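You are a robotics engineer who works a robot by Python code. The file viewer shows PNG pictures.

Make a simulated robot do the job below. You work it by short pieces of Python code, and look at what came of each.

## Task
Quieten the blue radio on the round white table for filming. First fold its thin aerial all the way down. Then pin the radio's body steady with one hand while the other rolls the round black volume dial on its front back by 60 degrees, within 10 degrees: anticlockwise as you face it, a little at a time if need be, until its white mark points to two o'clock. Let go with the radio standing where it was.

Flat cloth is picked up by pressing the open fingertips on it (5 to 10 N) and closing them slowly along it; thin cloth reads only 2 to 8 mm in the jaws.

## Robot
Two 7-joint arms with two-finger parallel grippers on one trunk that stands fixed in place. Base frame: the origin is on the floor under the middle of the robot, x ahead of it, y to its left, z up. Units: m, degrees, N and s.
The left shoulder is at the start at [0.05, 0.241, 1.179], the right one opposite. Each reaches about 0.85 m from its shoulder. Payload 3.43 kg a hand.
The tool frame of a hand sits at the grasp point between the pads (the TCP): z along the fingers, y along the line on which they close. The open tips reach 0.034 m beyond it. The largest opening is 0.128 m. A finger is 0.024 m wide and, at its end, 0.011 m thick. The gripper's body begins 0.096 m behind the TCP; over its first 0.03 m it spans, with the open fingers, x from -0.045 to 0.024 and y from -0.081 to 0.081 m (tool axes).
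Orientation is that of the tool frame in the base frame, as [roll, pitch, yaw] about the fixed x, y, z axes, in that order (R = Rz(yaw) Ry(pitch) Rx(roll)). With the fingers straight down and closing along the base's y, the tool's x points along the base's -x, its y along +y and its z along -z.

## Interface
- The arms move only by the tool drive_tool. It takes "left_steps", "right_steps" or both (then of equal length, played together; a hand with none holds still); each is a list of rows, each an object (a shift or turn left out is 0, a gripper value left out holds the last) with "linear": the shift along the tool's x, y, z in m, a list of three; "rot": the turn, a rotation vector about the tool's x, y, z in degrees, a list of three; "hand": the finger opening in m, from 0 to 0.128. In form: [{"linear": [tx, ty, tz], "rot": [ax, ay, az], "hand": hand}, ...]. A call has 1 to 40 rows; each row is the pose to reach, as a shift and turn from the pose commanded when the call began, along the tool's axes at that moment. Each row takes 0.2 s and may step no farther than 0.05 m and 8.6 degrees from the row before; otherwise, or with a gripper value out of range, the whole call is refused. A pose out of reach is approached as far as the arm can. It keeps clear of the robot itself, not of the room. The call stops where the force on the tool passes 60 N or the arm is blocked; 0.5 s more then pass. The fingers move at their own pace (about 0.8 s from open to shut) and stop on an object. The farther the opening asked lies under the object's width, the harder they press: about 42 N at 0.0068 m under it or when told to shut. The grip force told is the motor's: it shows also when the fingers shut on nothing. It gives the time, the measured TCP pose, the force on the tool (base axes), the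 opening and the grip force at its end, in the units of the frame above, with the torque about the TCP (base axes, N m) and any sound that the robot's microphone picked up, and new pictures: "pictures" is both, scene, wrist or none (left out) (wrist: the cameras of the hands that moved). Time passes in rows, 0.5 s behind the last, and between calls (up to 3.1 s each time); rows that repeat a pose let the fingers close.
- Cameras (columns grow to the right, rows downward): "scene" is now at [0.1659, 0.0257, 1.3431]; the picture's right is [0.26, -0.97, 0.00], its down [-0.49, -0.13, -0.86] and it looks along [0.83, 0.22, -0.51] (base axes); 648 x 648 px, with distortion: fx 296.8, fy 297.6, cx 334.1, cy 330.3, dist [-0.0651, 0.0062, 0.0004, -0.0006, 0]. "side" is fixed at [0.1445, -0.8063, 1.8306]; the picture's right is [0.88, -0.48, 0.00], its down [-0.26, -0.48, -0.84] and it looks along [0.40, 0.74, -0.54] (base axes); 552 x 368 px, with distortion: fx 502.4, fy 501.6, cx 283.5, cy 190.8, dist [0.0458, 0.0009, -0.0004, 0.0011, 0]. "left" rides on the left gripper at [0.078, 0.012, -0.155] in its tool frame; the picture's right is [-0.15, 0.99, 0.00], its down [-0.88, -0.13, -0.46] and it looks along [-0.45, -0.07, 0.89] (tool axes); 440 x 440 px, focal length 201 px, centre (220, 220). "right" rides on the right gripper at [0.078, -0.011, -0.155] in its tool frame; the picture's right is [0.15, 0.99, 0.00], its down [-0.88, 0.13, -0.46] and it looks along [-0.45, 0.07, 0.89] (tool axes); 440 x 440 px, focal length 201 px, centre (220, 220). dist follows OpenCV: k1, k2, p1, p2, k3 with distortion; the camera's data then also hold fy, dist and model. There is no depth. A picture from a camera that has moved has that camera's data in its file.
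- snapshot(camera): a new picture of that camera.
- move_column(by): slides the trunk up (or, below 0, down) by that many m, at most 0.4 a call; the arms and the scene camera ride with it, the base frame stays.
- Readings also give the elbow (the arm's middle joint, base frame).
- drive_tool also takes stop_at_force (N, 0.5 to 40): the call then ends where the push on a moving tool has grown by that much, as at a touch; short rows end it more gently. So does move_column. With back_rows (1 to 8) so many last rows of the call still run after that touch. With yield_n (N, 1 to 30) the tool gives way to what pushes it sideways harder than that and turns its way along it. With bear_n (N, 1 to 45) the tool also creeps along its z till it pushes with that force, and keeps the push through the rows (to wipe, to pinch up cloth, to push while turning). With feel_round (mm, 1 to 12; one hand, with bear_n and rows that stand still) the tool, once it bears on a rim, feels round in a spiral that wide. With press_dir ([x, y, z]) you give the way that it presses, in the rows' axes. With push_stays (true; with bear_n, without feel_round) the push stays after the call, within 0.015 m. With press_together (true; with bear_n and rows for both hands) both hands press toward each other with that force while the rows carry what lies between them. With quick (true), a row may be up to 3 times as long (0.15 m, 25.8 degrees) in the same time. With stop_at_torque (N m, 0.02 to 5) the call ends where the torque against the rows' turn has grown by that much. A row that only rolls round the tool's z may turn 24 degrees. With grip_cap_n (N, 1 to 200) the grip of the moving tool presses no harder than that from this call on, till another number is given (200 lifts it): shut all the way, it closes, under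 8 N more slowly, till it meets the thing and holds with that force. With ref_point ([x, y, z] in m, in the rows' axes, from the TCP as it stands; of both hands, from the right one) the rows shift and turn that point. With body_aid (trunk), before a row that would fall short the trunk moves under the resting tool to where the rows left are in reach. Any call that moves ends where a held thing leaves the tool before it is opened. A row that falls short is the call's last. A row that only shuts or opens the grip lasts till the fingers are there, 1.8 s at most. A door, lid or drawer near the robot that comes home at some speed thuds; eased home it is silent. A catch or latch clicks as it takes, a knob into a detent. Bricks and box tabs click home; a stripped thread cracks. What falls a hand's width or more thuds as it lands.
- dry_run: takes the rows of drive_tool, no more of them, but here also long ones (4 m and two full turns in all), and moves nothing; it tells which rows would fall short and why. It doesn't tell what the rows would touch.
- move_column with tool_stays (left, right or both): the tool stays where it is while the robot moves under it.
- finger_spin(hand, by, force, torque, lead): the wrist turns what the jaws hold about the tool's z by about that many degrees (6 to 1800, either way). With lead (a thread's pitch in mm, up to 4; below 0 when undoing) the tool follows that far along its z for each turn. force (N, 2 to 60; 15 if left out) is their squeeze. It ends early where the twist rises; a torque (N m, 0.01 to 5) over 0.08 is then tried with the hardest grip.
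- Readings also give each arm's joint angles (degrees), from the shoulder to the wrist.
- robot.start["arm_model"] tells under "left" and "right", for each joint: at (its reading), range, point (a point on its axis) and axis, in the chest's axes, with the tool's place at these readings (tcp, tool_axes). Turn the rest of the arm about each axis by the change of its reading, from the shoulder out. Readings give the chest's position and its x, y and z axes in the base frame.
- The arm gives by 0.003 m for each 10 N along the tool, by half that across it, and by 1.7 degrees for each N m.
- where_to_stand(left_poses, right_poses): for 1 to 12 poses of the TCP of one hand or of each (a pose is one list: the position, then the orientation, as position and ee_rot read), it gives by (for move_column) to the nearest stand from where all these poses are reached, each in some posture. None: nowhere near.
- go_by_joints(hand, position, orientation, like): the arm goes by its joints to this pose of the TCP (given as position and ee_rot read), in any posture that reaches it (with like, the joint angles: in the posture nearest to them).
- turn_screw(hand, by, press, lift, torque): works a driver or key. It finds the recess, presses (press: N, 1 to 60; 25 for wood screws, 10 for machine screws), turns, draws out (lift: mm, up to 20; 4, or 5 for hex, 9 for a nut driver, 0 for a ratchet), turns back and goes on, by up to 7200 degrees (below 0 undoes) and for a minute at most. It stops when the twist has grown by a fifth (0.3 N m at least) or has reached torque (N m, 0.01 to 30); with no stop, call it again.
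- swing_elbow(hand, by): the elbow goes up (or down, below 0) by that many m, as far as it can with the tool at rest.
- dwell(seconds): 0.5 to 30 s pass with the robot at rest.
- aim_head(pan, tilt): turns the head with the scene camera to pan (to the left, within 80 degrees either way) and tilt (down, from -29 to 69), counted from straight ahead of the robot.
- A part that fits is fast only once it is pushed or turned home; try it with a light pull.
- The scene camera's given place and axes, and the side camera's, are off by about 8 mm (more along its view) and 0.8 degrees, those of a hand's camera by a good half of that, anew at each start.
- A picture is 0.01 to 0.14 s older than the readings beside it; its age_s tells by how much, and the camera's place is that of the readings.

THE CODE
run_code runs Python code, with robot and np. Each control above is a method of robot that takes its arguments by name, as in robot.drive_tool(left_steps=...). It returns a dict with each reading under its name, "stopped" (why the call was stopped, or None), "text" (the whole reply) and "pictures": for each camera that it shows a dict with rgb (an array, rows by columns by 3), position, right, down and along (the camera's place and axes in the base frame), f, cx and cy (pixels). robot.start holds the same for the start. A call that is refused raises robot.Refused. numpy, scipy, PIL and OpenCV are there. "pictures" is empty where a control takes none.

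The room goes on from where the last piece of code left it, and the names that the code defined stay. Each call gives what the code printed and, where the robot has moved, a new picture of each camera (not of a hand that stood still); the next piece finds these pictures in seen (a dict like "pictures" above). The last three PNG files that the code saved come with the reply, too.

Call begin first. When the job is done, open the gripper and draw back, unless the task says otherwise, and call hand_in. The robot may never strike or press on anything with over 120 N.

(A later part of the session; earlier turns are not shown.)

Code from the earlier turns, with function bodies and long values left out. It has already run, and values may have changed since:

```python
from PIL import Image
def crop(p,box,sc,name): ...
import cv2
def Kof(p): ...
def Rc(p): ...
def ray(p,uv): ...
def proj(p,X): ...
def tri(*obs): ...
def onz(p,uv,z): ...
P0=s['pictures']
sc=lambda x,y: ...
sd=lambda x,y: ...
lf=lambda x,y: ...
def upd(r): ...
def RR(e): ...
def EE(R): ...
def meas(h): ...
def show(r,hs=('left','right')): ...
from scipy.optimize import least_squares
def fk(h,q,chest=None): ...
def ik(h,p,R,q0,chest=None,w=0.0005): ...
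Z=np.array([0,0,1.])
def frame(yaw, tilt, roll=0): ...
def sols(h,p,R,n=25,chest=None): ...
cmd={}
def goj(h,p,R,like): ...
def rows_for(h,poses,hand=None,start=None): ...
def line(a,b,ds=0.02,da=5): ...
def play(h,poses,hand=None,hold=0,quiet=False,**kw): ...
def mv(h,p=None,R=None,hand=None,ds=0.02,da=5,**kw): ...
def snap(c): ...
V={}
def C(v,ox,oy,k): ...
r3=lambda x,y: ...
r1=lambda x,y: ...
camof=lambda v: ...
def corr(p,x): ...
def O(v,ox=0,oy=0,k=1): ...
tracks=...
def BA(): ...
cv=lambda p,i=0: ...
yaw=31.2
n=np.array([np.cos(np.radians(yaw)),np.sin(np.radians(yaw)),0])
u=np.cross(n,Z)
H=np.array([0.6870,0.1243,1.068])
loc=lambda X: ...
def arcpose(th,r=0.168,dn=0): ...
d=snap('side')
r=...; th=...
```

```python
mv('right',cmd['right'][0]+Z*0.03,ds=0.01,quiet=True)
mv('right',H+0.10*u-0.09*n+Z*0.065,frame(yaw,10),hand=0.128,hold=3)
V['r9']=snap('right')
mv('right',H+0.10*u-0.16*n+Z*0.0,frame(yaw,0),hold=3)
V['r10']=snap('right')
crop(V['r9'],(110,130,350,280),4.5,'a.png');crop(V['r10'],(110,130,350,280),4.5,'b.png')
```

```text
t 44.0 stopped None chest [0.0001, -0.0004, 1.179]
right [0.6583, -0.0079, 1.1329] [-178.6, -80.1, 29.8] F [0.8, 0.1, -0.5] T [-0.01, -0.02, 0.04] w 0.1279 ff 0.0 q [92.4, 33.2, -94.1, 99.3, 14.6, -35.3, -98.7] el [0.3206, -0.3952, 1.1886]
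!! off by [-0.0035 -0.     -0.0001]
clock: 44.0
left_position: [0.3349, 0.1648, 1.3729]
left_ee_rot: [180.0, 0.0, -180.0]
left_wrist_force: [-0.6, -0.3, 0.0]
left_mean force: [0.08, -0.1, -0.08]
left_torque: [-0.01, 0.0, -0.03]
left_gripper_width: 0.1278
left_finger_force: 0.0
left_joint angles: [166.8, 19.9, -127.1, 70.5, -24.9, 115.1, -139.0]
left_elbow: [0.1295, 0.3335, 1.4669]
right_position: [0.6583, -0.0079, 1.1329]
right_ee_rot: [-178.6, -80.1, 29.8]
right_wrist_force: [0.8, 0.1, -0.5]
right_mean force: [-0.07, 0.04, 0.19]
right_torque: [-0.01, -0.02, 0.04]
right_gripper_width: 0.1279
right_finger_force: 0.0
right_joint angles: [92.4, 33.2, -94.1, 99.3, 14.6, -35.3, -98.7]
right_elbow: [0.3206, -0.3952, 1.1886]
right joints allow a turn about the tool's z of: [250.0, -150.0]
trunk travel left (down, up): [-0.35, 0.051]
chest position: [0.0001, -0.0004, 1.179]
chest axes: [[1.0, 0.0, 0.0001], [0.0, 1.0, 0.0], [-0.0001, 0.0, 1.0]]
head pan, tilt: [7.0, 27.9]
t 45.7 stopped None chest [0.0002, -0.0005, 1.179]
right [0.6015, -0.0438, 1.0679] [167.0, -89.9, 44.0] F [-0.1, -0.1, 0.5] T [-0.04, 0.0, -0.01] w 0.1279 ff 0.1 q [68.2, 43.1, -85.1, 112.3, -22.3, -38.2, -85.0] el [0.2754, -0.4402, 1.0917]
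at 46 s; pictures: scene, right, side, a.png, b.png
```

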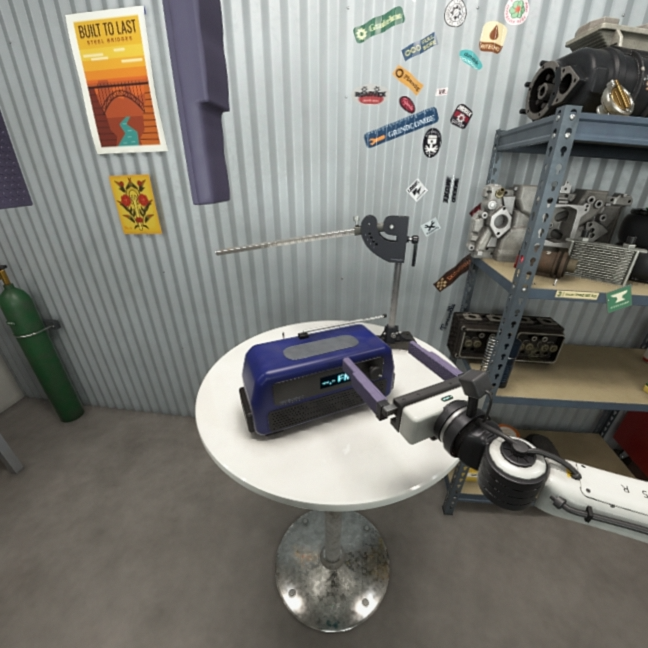

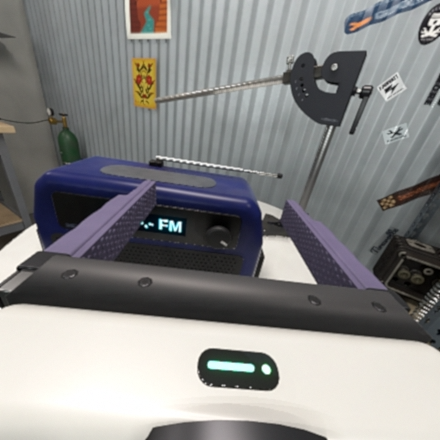

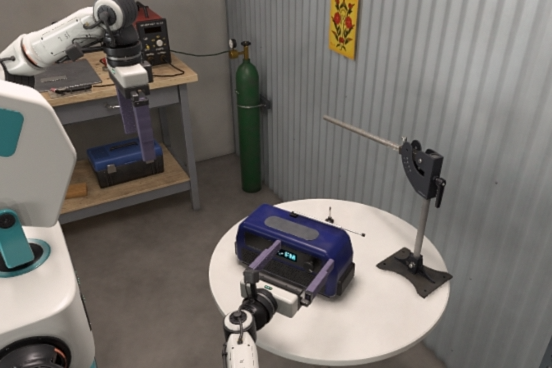

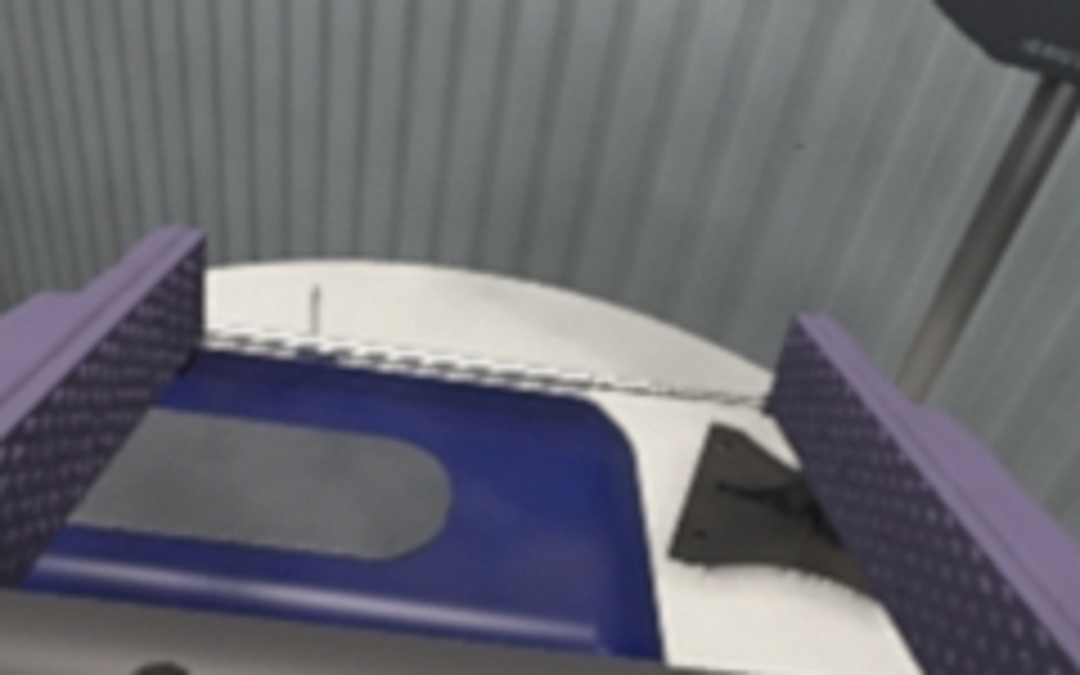

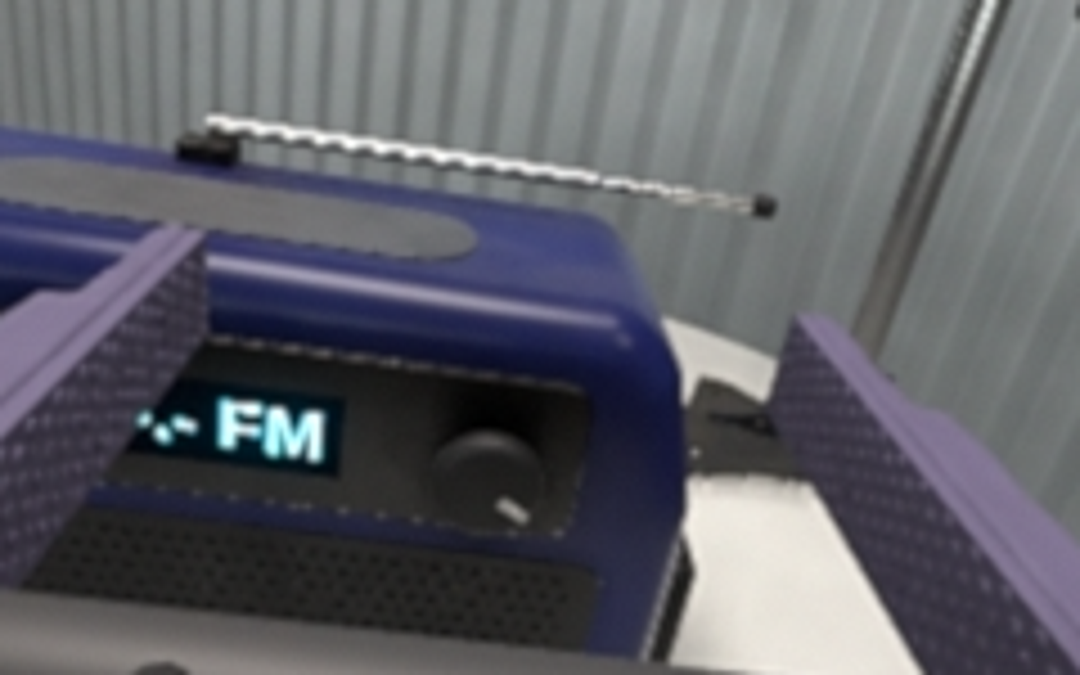

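```python
def onn(p,uv,d):
    o,v=ray(p,uv); return o+v*(((H-o)@n+d)/(v@n))
o10=O('r10',110,130,4.5)
a=loc(onn(cv(V['r10']),o10(208,122)[1],0));b=loc(onn(cv(V['r10']),o10(764,206)[1],0))
print(a,b,np.degrees(np.arctan2(b[2]-a[2],b[0]-a[0])))
print('dial face guess',loc(onn(cv(V['r10']),o10(487,482)[1],-0.117)))
W=lambda a,b,z:H*np.array([1,1,0])+a*u+b*n+z*Z
def bright(p,box,k,g=0.55):
    im=Image.fromarray(p['rgb']).crop(box);im=im.resize((int(im.width*k),int(im.height*k)),Image.BICUBIC)
    return (255*(np.array(im)/255.)**g).astype(np.uint8)
ims=[];boxes={}
for nm,du,dy in [('r11',0.0,0),('r12',0.035,22),('r13',-0.02,-14)]:
    mv('right',W(0.103+du,-0.17,1.017),frame(yaw+dy,0),ds=0.01,hold=5)
    V[nm]=snap('right');c=proj(cv(V[nm]),W(0.103,-0.112,1.017))[0].round().astype(int)
    boxes[nm]=(c[0]-30,c[1]-30,c[0]+30,c[1]+30);print(boxes[nm])
    Image.fromarray(bright(V[nm],boxes[nm],14)).save(nm+'.png')
```

```text
[ 0.001  -0.      1.0749] [0.1941 0.     1.074 ] -0.2776400979143902
dial face guess [ 0.1039 -0.117   1.0195]
t 48.0 stopped None chest [0.0002, -0.0004, 1.179]
right [0.5945, -0.0516, 1.0173] [166.8, -89.8, 44.2] F [0.7, -1.0, -0.2] T [0.0, -0.02, -0.01] w 0.1279 ff 0.0 q [59.5, 43.1, -83.5, 109.6, -34.0, -36.0, -79.7] el [0.2556, -0.4409, 1.06]
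(np.int64(191), np.int64(163), np.int64(251), np.int64(223))
t 50.1 stopped None chest [0.0002, -0.0004, 1.179]
right [0.6133, -0.0808, 1.0162] [93.9, -89.6, 139.0] F [-0.3, 0.3, 0.6] T [-0.01, 0.03, -0.01] w 0.1279 ff 0.1 q [39.0, 39.8, -45.5, 92.1, -55.0, 18.9, -71.0] el [0.2169, -0.4267, 0.9942]
(np.int64(181), np.int64(159), np.int64(241), np.int64(219))
t 52.8 stopped None chest [0.0002, -0.0004, 1.1787]
right [0.5844, -0.0351, 1.0163] [55.5, -89.8, 141.7] F [-0.5, -0.2, -0.2] T [0.01, -0.01, 0.0] w 0.1279 ff 0.1 q [60.8, 33.3, -88.5, 111.7, -30.5, -62.2, -85.1] el [0.2871, -0.3958, 1.0467]
(np.int64(195), np.int64(161), np.int64(255), np.int64(221))
at 53 s; pictures: scene, right, side, r11.png, r12.png, r13.png
```

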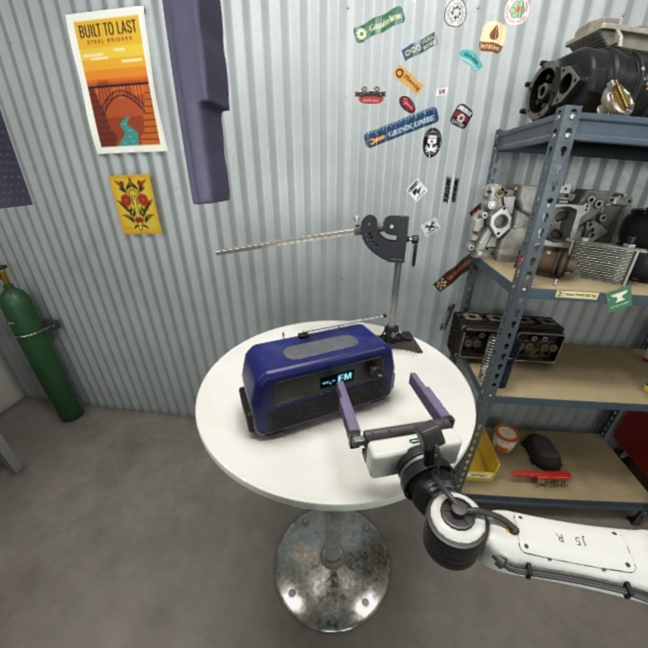

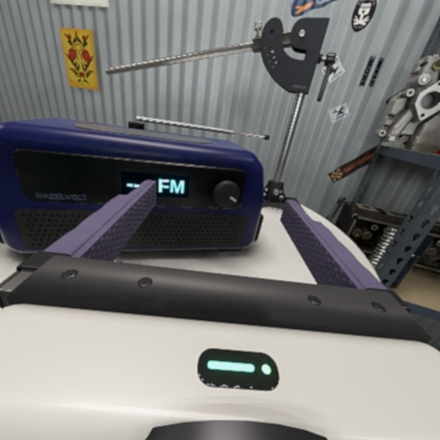

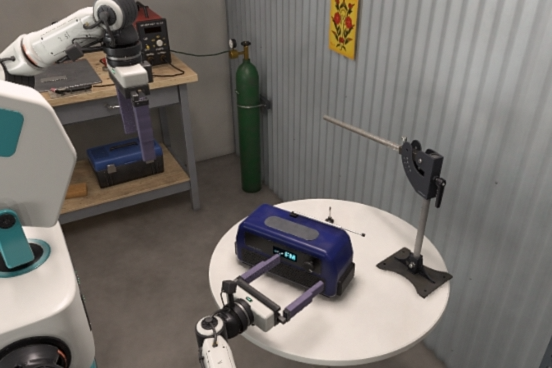

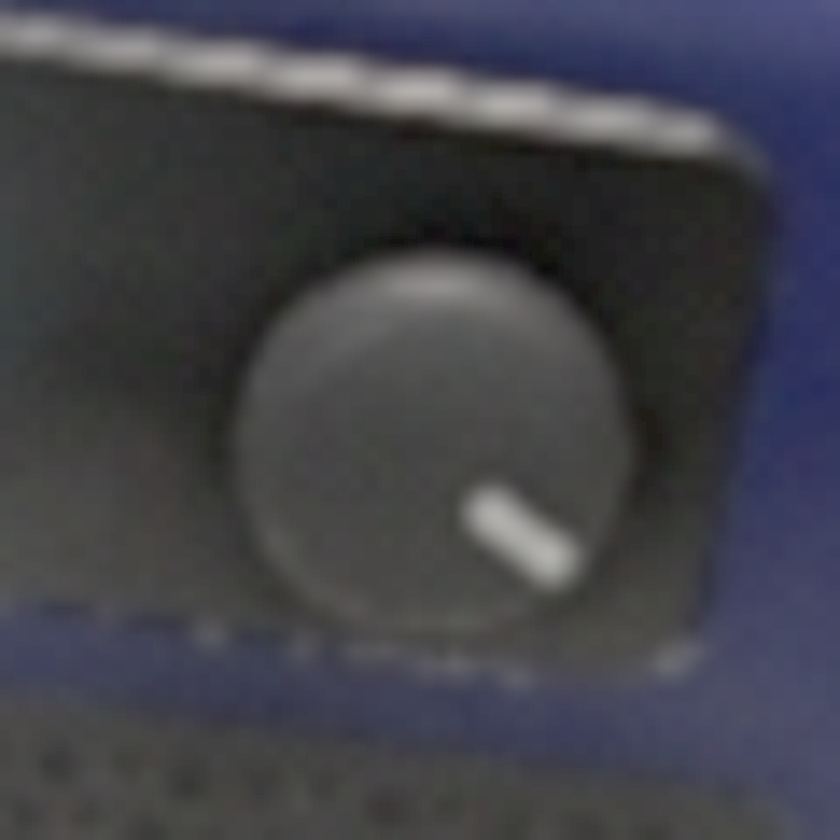

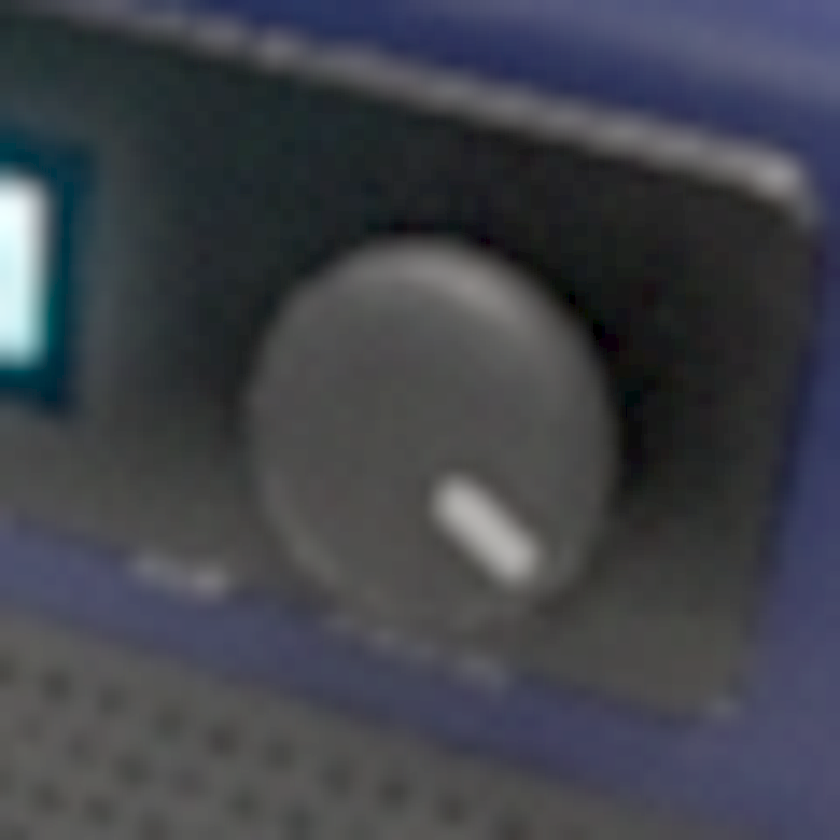

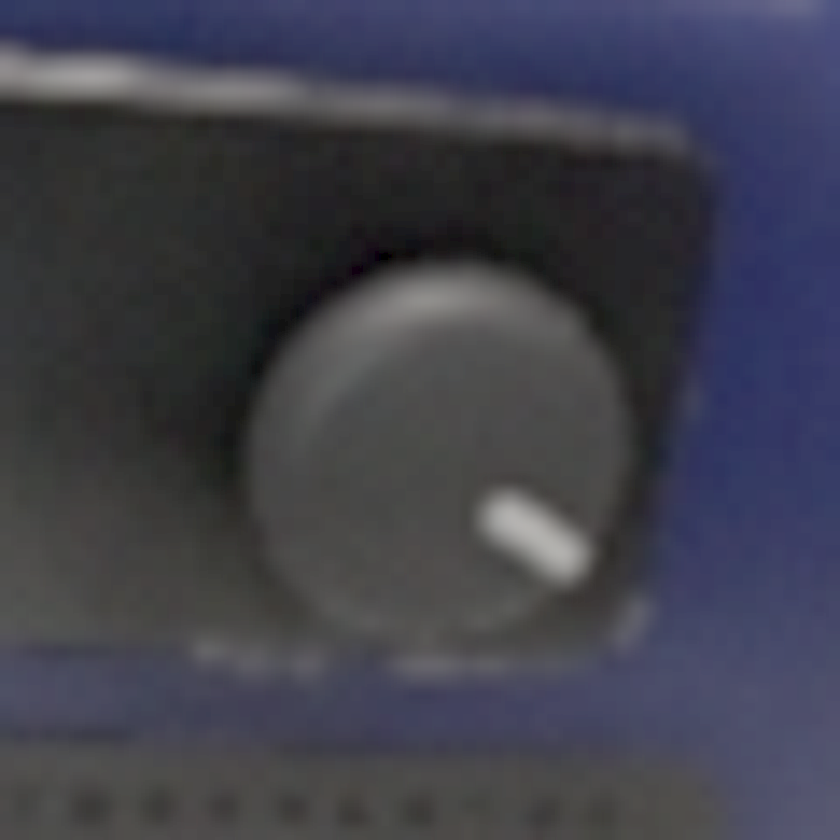

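```python
o11,o12,o13=[O(k,boxes[k][0],boxes[k][1],14) for k in('r11','r12','r13')]
def T(*obs): 
    X,e=tri(*[(cv(V[v],camof(v)),uv) for v,uv in obs]);return loc(X),e
print('mark c',T(o11(521,537),o12(486,531),o13(535,538),o10(512,511)))
print('mark in',T(o11(473,502),o12(446,490),o13(487,505)))
print('mark out',T(o11(570,572),o12(527,573),o13(583,572)))
print('panel TR',T(o11(770,165),o12(815,200),o13(712,160)))
print('panel BR',T(o11(690,660),o12(735,708),o13(635,635)))
tracks['mark']+= [o11(521,537),o12(486,531),o13(535,538),o10(512,511)]
tracks['block']+=[o10(208,148)]
CAL,PT=BA()
for k,v in PT.items():print(k,loc(v))
edges={'r11':(o11,[(232,440),(262,335),(340,268),(440,250),(545,280),(615,360),(635,450),(600,550),(430,640),(320,615),(255,535)]),
'r12':(o12,[(245,420),(275,315),(340,258),(420,237),(520,270),(590,345),(618,450),(595,550),(440,640),(330,600),(268,520)]),
'r13':(o13,[(243,470),(275,365),(350,290),(450,260),(550,285),(615,365),(635,460),(600,555),(430,645),(330,625),(265,555)])}
def fitc(x):
    res=[]
    for k,(o,ps) in edges.items():
        for q in ps:
            l=loc(onn(cv(V[k]),o(*q)[1],x[1]));res.append(np.hypot(l[0]-x[0],l[2]-x[2])-x[3])
    return np.array(res)*1000
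o=least_squares(fitc,[0.103,-0.115,1.018,0.015],x_scale=0.01);print(o.x,o.fun.round(1))
def rect(p,d,c=(0.103,1.018),half=0.035,N=500,g=0.55,i=0):
    a=np.linspace(-half,half,N);A,B=np.meshgrid(a,-a)
    X=W(c[0],d,c[1])+A.reshape(-1,1)*u+B.reshape(-1,1)*Z
    uv=proj(cv(p,i),X).astype(np.float32).reshape(N,N,2)
    im=cv2.remap(p['rgb'],uv[...,0],uv[...,1],cv2.INTER_CUBIC)
    return (255*(im/255.)**g).astype(np.uint8)
Image.fromarray(np.hstack([rect(V[k],-0.117,N=400) for k in('r11','r12','r13')])).save('a.png')
Image.fromarray(np.hstack([bright(V['r2'],(250,245,300,295),12),bright(P0['side'],(290,245,330,285),15)])).save('b.png')
```

```text
mark c (array([ 0.1115, -0.1183,  1.0115]), [0.0002, 0.0003, 0.0012, 0.0009])
mark in (array([ 0.1073, -0.1183,  1.0136]), [0.0004, 0.0003, 0.0007])
mark out (array([ 0.1156, -0.12  ,  1.0093]), [0.0007, 0.0003, 0.001])
panel TR (array([ 0.1279, -0.1006,  1.0384]), [0.0006, 0.0004, 0.001])
panel BR (array([ 0.1296, -0.1011,  0.9954]), [0.0005, 0.0001, 0.0006])
rms 0.5534904016757632
[[-0.0007  0.0038  0.004   0.004   0.0005  0.0033]
 [ 0.0057 -0.0025  0.0024  0.0067  0.0166 -0.0029]
 [-0.0002  0.0018  0.006   0.0037  0.0006  0.0019]
 [ 0.001   0.0011 -0.0003 -0.0022  0.002  -0.0005]]
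root [0.001  0.0001 1.0727]
block [0.0006 0.0003 1.0658]
joint [0.0369 0.0002 1.2013]
tip [0.0537 0.0003 1.2581]
pin [0.0121 0.2063 0.9714]
rodend [-0.1162  0.4048  1.1569]
dispTL [-0.0046 -0.0982  1.0263]
dispTR [ 0.0635 -0.0985  1.0267]
mark [ 0.1115 -0.118   1.0115]
valve [0.011  0.2077 0.9178]
[ 0.1039 -0.1153  1.016   0.0162] [-0.4  0.3  0.7  0.5  0.4 -0.1 -0.5 -0.9 -0.8 -0.2 -0.8  0.1 -0.  -0.1
  0.4  0.6  0.6  0.2 -0.1  0.2  0.5  0.3 -0.1 -0.4 -0.5 -0.6 -0.7 -0.9
  0.2  0.8  0.6  0.6  0. ]
at 53 s; pictures: a.png, b.png
```

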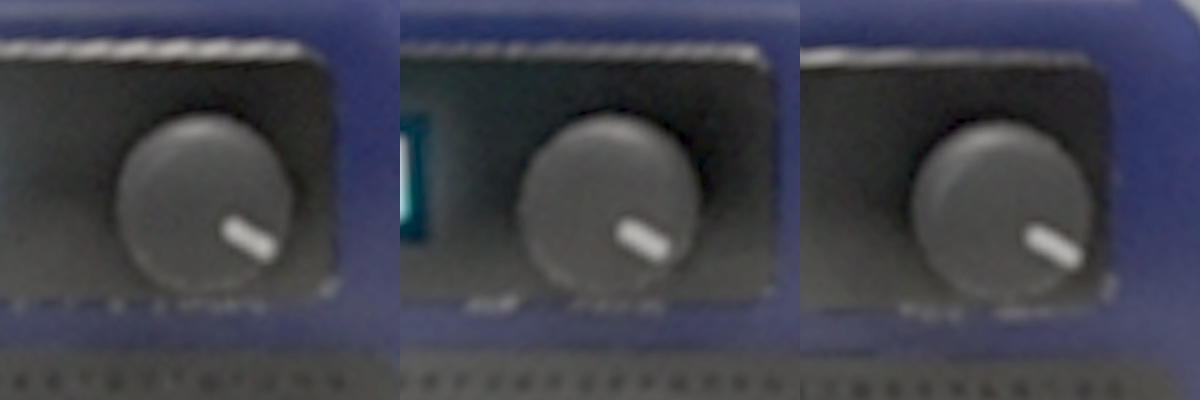

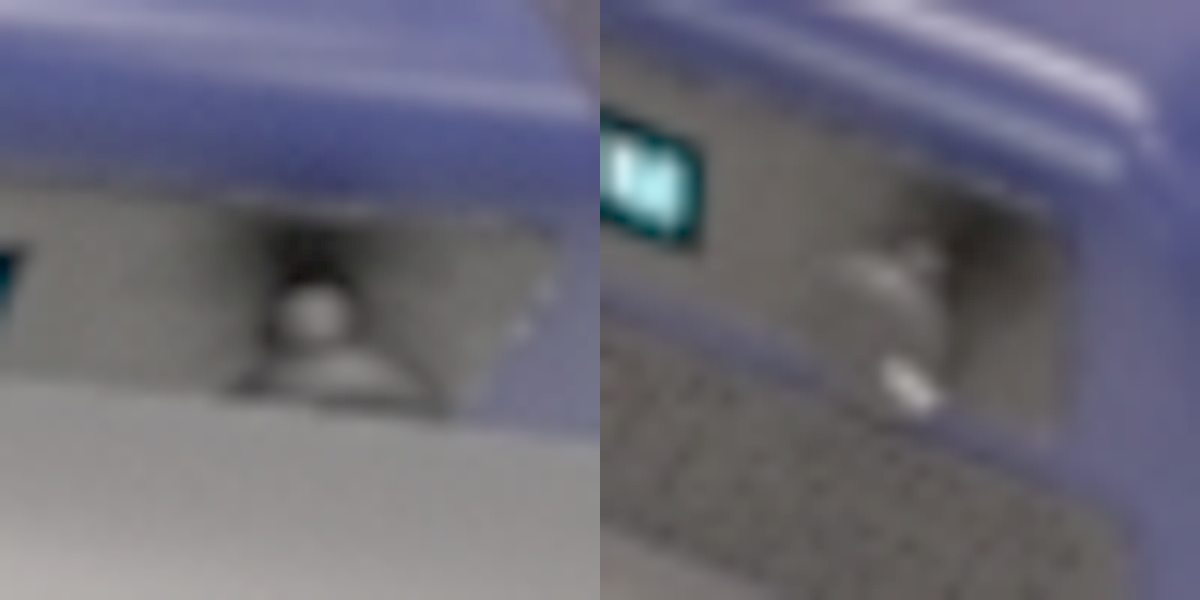

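```python
mv('right',W(0.1039,-0.18,1.016),frame(yaw,0),ds=0.01,hold=2)
pp=W(-0.074,-0.045,1.06+0.034)
print(pp)
for psi in (yaw+180,yaw-90,yaw,yaw+90):
    print(psi)
    for a in sols('left',pp,frame(psi,90),n=14)[:4]: print('  ',a)
Image.fromarray(np.hstack([bright(V['r1'],(95,150,175,230),7,0.7),bright(V['r2'],(110,175,210,275),5.6,0.7)])).save('a.png')
```

```text
t 53.9 stopped None chest [0.0002, -0.0002, 1.1787]
right [0.5872, -0.0573, 1.0164] [76.5, -90.0, 134.6] F [0.2, -0.1, 0.0] T [-0.02, 0.0, 0.01] w 0.1279 ff 0.1 q [62.1, 45.0, -87.5, 111.2, -36.5, -37.5, -75.4] el [0.2561, -0.4463, 1.0684]
[0.6102 0.1643 1.094 ]
211.2
   (21, array([ 114.,   10., -117.,   41.,  -58.,   94., -123.]), array([0.335, 0.28 , 1.297]))
   (16, array([ 110.,   12., -104.,   41.,  -70.,   99., -121.]), array([0.341, 0.287, 1.278]))
   (6, array([ 121.,    5., -141.,   41.,  -35.,   88., -129.]), array([0.324, 0.257, 1.324]))
   (1, array([  94.,   10.,  -58.,   41., -113.,  114., -121.]), array([0.357, 0.276, 1.213]))
-58.8
   (22, array([ 116.,   10., -122.,   41.,  -54.,   93.,  -34.]), array([0.333, 0.277, 1.303]))
   (17, array([ 111.,   12., -106.,   41.,  -68.,   98.,  -31.]), array([0.34 , 0.286, 1.282]))
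   (5, array([  98.,   11.,  -70.,   41., -102.,  110.,  -30.]), array([0.354, 0.284, 1.229]))
   (1, array([ 122.,    4., -146.,   41.,  -30.,   87.,  -40.]), array([0.322, 0.25 , 1.329]))
31.2
   (18, array([ 112.,   12., -110.,   41.,  -65.,   97.,   59.]), array([0.338, 0.285, 1.287]))
   (4, array([  97.,   11.,  -67.,   41., -104.,  111.,   60.]), array([0.355, 0.283, 1.225]))
   (1, array([  94.,   10.,  -58.,   41.,   67., -114., -121.]), array([0.357, 0.276, 1.213]))
   (1, array([122., -19., 146.,  41.,  38.,  89.,  26.]), array([0.31 , 0.149, 1.322]))
121.2
   (20, array([ 113.,   11., -115.,   41.,  -60.,   95.,  148.]), array([0.336, 0.282, 1.294]))
   (1, array([  94.,   10.,  -58.,   41.,   67., -114.,  -31.]), array([0.357, 0.276, 1.213]))
   (1, array([  94.,   10.,  -58.,   41.,   67., -114.,  -31.]), array([0.357, 0.276, 1.213]))
at 54 s; pictures: scene, right, side, a.png
```

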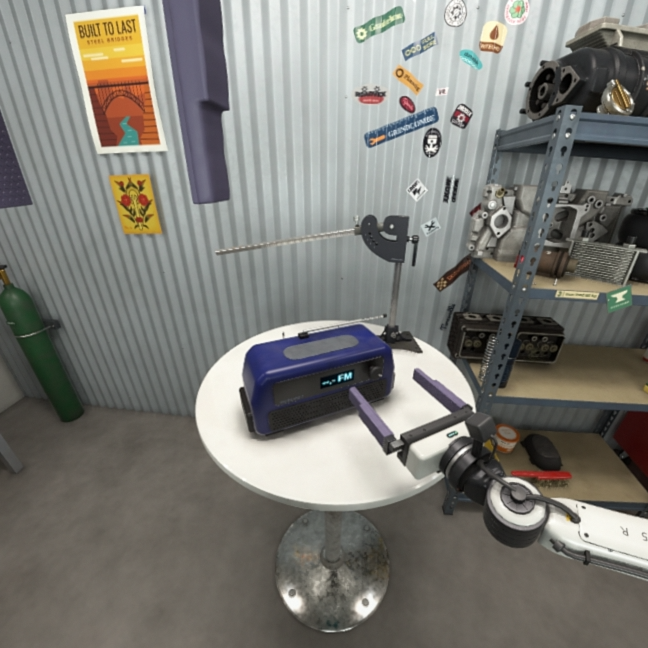

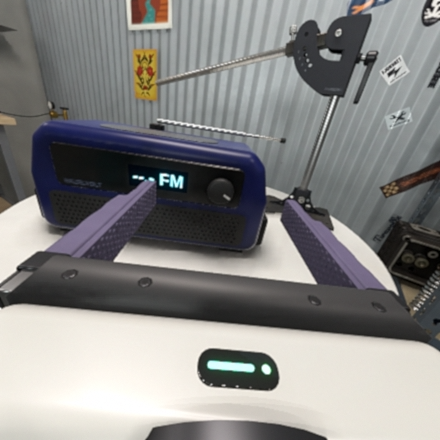

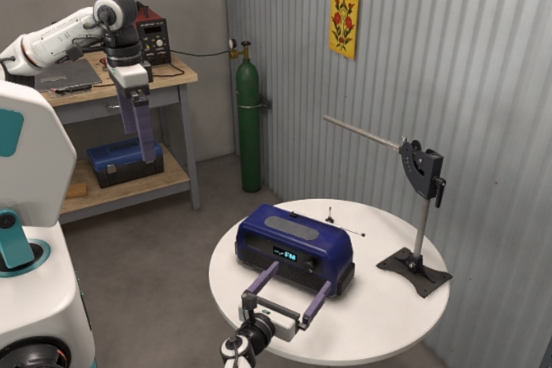

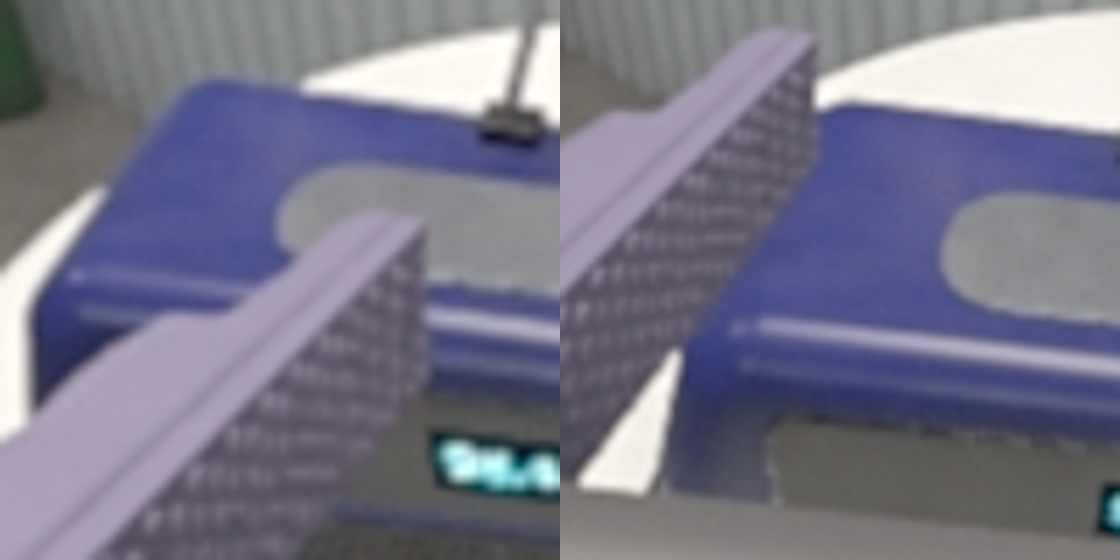

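```python
RL=frame(yaw-90,90)
goj('left',pp+np.array([-0.06,0,0.09]),RL,[120,10,-122,50,-54,93,-34])
mv('left',pp+np.array([0,0,0.025]),hand=0.02,ds=0.015,hold=4)
V['l1']=snap('left');V['s9']=snap('scene')
crop(V['l1'],(120,100,320,300),4.5,'a.png');crop(V['s9'],(210,270,430,450),4.5,'b.png')
```

```text
ik [ 129.   15. -120.   55.  -50.   99.  -27.] 5.156195835233215e-08
t 56.8 stopped None chest [0.0001, -0.0005, 1.1786]
left [0.5505, 0.1641, 1.1841] [179.8, 0.0, -58.5] F [-0.7, -0.6, 0.5] T [0.01, -0.02, -0.01] w 0.1278 ff 0.1 q [127.9, 15.9, -117.8, 54.1, -51.9, 99.9, -26.2] el [0.2952, 0.3097, 1.3584]
t 58.8 stopped None chest [0.0001, -0.0004, 1.1786]
left [0.609, 0.165, 1.1194] [179.8, -0.1, -58.5] F [0.4, -1.4, -0.9] T [-0.01, 0.0, -0.02] w 0.0204 ff 0.0 q [115.9, 8.1, -118.9, 35.8, -55.3, 97.5, -35.2] el [0.3309, 0.2646, 1.3069]
at 59 s; pictures: scene, right, left, side, a.png, b.png
```

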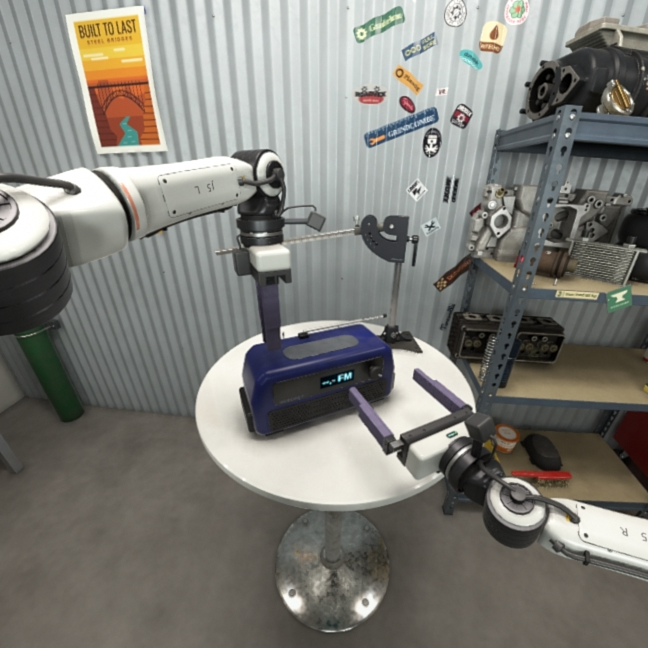

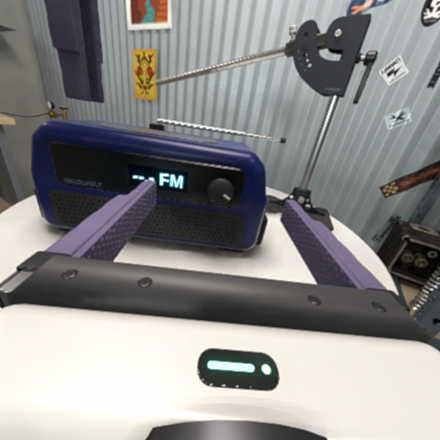

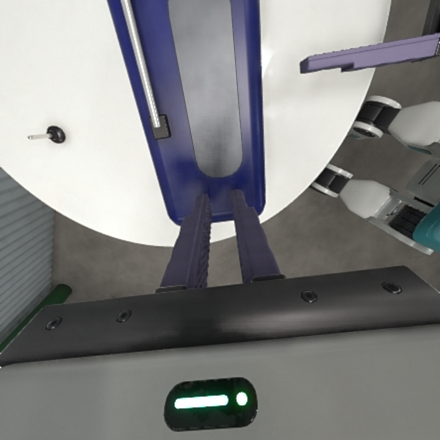

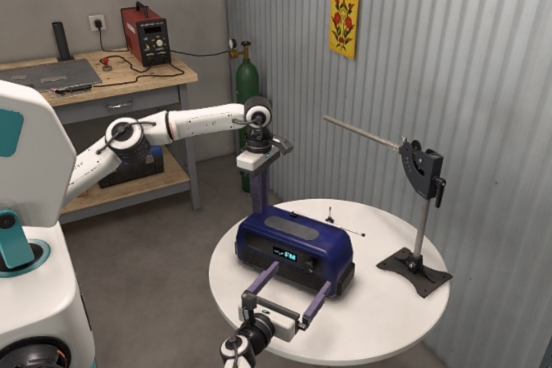

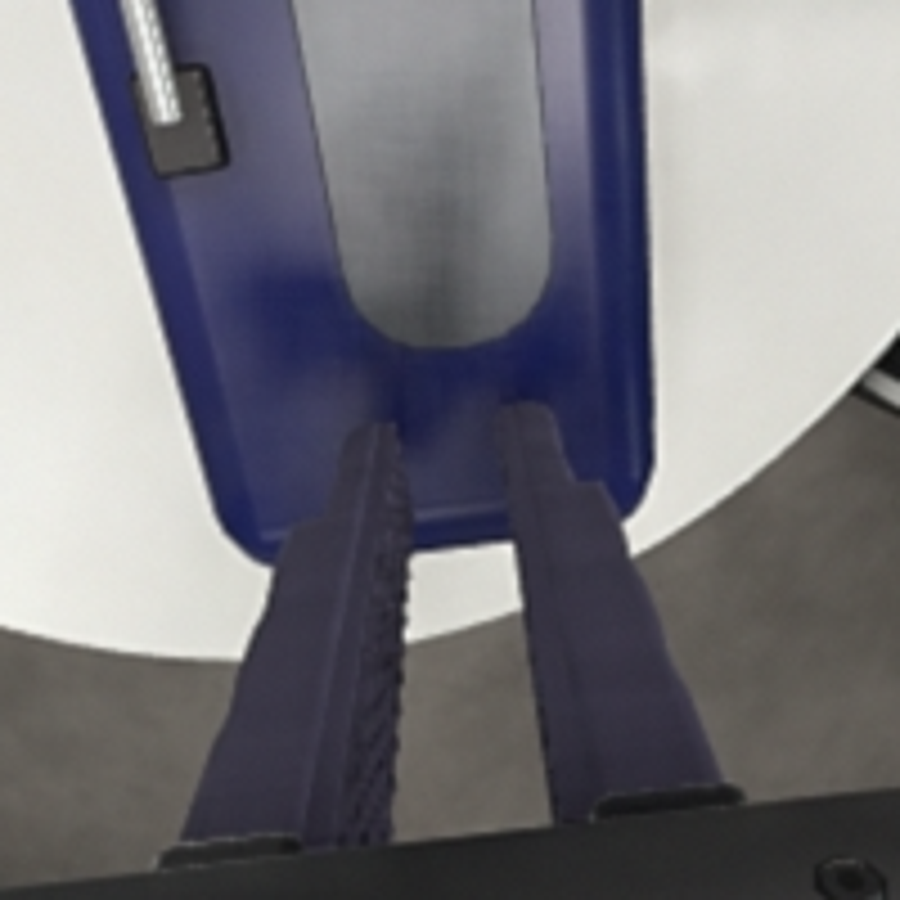

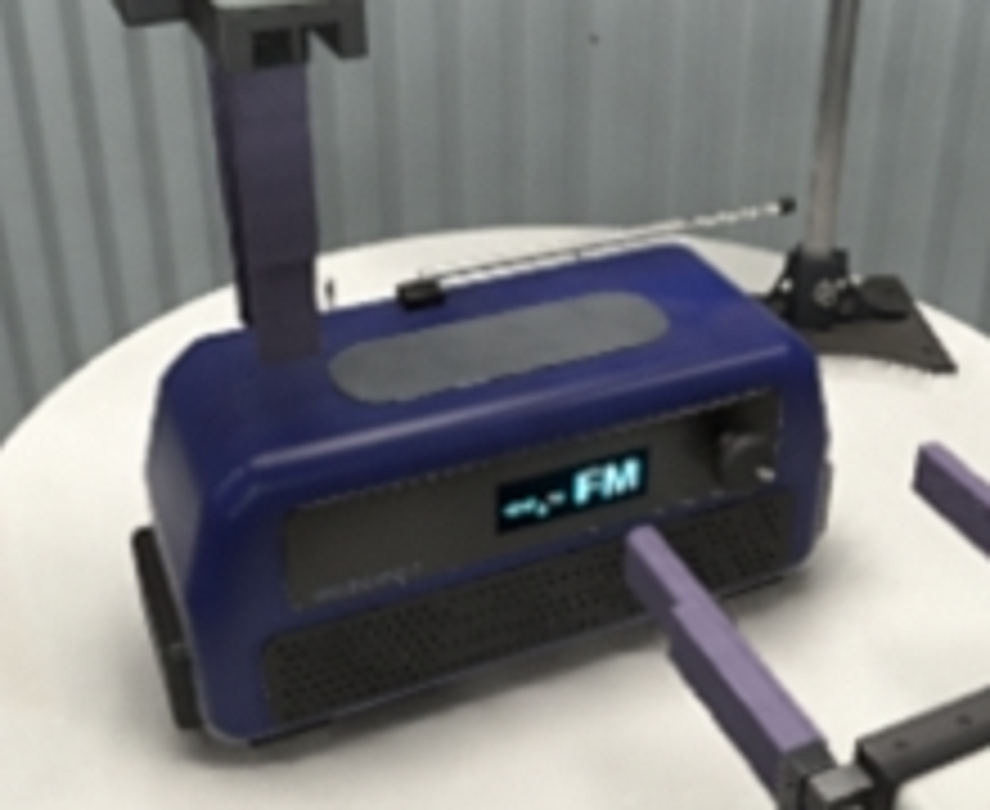

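```python
mv('left',pp+0.002*u+Z*0.006,ds=0.006,stop_at_force=3)
r=mv('left',pp+0.002*u-Z*0.008,ds=0.001,stop_at_force=2.5)
r=play('left',[cmd['left']],hold=11,bear_n=15,push_stays=True)
print(r['text'])
V['s10']=snap('scene');crop(V['s10'],(210,270,430,450),4.5,'b.png')
```

```text
t 60.0 stopped None chest [0.0002, -0.0003, 1.1786]
left [0.6101, 0.1631, 1.0988] [179.8, 0.0, -58.5] F [0.1, -0.1, 0.4] T [0.01, 0.01, 0.0] w 0.0204 ff 0.1 q [114.9, 9.3, -119.0, 39.5, -55.9, 94.7, -33.4] el [0.3351, 0.2742, 1.3001]
t 62.3 stopped stopped in row 9 (left hand): the force on the tool changed by as much as was asked; the commanded pose now lies on the row's line, as far along as the tool got chest [0.0001, -0.0004, 1.1786]
left [0.611, 0.1627, 1.0944] [179.8, -0.1, -58.5] F [-0.8, 0.9, 0.0] T [0.01, 0.01, 0.0] w 0.0204 ff 0.0 q [114.5, 9.4, -119.0, 39.6, -56.1, 94.3, -33.4] el [0.3355, 0.276, 1.2954]
t 65.0 stopped None chest [-0.0015, -0.0004, 1.1782]
left [0.6107, 0.1627, 1.0943] [-179.9, -0.2, -58.5] F [1.6, 1.0, 14.9] T [0.11, 0.11, -0.01] w 0.0204 ff 0.1 q [114.5, 9.6, -118.8, 40.0, -56.4, 93.9, -33.2] el [0.3336, 0.275, 1.2995]
clock: 65.0
left_position: [0.6107, 0.1627, 1.0943]
left_ee_rot: [-179.9, -0.2, -58.5]
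left_wrist_force: [1.6, 1.0, 14.9]
left_mean force: [1.3, 0.62, 13.85]
left_still pressing with: 15
left_torque: [0.11, 0.11, -0.01]
left_gripper_width: 0.0204
left_finger_force: 0.1
left_joint angles: [114.5, 9.6, -118.8, 40.0, -56.4, 93.9, -33.2]
left_elbow: [0.3336, 0.275, 1.2995]
right_position: [0.587, -0.0589, 1.0155]
right_ee_rot: [26.8, -89.9, -175.5]
right_wrist_force: [0.3, -0.2, 0.2]
right_mean force: [0.05, 0.06, 0.13]
right_torque: [0.02, 0.0, -0.02]
right_gripper_width: 0.1279
right_finger_force: 0.0
right_joint angles: [62.0, 45.0, -87.5, 111.2, -36.5, -37.6, -75.5]
right_elbow: [0.2561, -0.4463, 1.0684]
left joints allow a turn about the tool's z of: [140.0, -210.0]
trunk travel left (down, up): [-0.35, 0.051]
chest position: [-0.0015, -0.0004, 1.1782]
chest axes: [[1.0, 0.0, 0.0013], [0.0, 1.0, 0.0003], [-0.0013, -0.0003, 1.0]]
head pan, tilt: [7.0, 27.9]
at 65 s; pictures: scene, right, left, side, b.png
```

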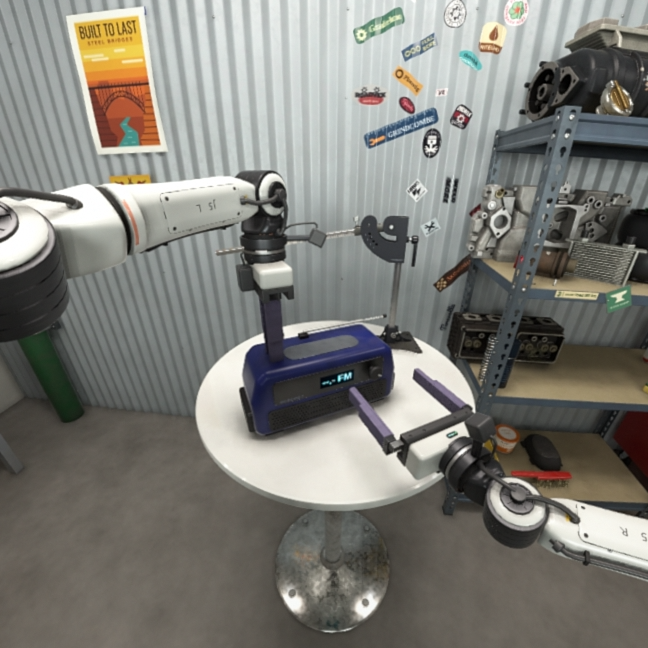

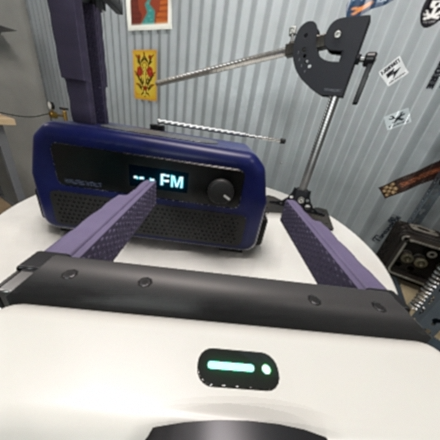

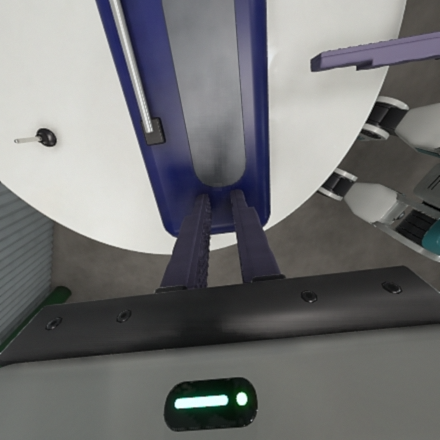

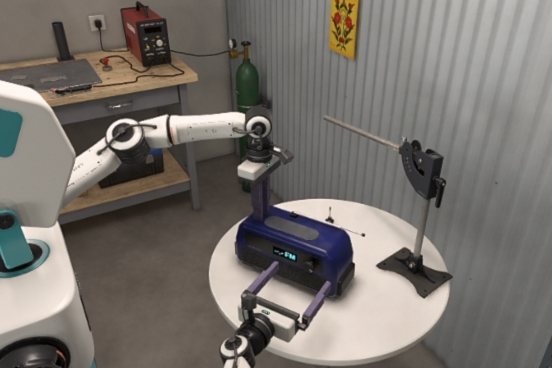

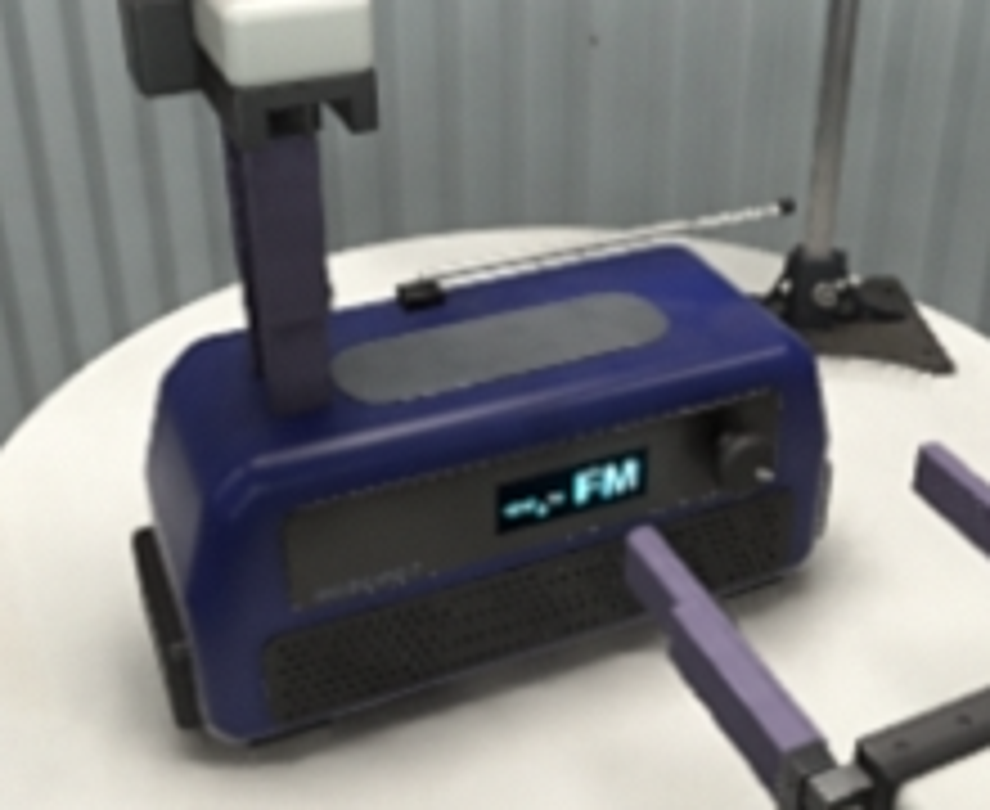

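```python
D=np.array([0.1039,1.016])
mv('right',W(D[0],-0.165,D[1]),frame(yaw,0,30),hand=0.046,ds=0.01,da=4,hold=4)
V['r14']=snap('right')
print(loc(meas('right')[0]))
r=mv('right',W(D[0],-0.139,D[1]),ds=0.003,stop_at_force=3,hold=4)
print(loc(meas('right')[0]),r['left_wrist_force'],r.get('left_still pressing with'))
V['r15']=snap('right');V['l2']=snap('left')
Image.fromarray(np.hstack([bright(V['r14'],(175,150,275,250),6),bright(V['r15'],(175,150,275,250),6)])).save('a.png')
Image.fromarray(bright(snap('side'),(270,235,350,315),10,0.7)).save('b.png')
```

```text
t 68.3 stopped None chest [-0.0014, -0.0004, 1.1782]
right [0.5991, -0.0509, 1.0164] [-90.0, -60.2, -58.8] F [-0.2, 0.2, -0.4] T [-0.03, 0.02, 0.01] w 0.0462 ff 0.0 q [54.6, 41.8, -77.1, 108.0, -32.5, -32.9, -54.8] el [0.2493, -0.4336, 1.0397]
[ 0.1043 -0.1659  1.0164]
t 71.0 stopped None chest [-0.0014, -0.0004, 1.1782]
right [0.6228, -0.0365, 1.0176] [-90.0, -60.2, -58.8] F [0.8, 0.2, -0.1] T [-0.01, 0.04, 0.0] w 0.0462 ff 0.0 q [56.2, 37.6, -77.0, 102.4, -31.7, -31.3, -55.0] el [0.2656, -0.4158, 1.0386]
[ 0.1043 -0.1382  1.0176] [1.3, 1.0, 14.5] 15
at 71 s; pictures: scene, right, side, a.png, b.png
```

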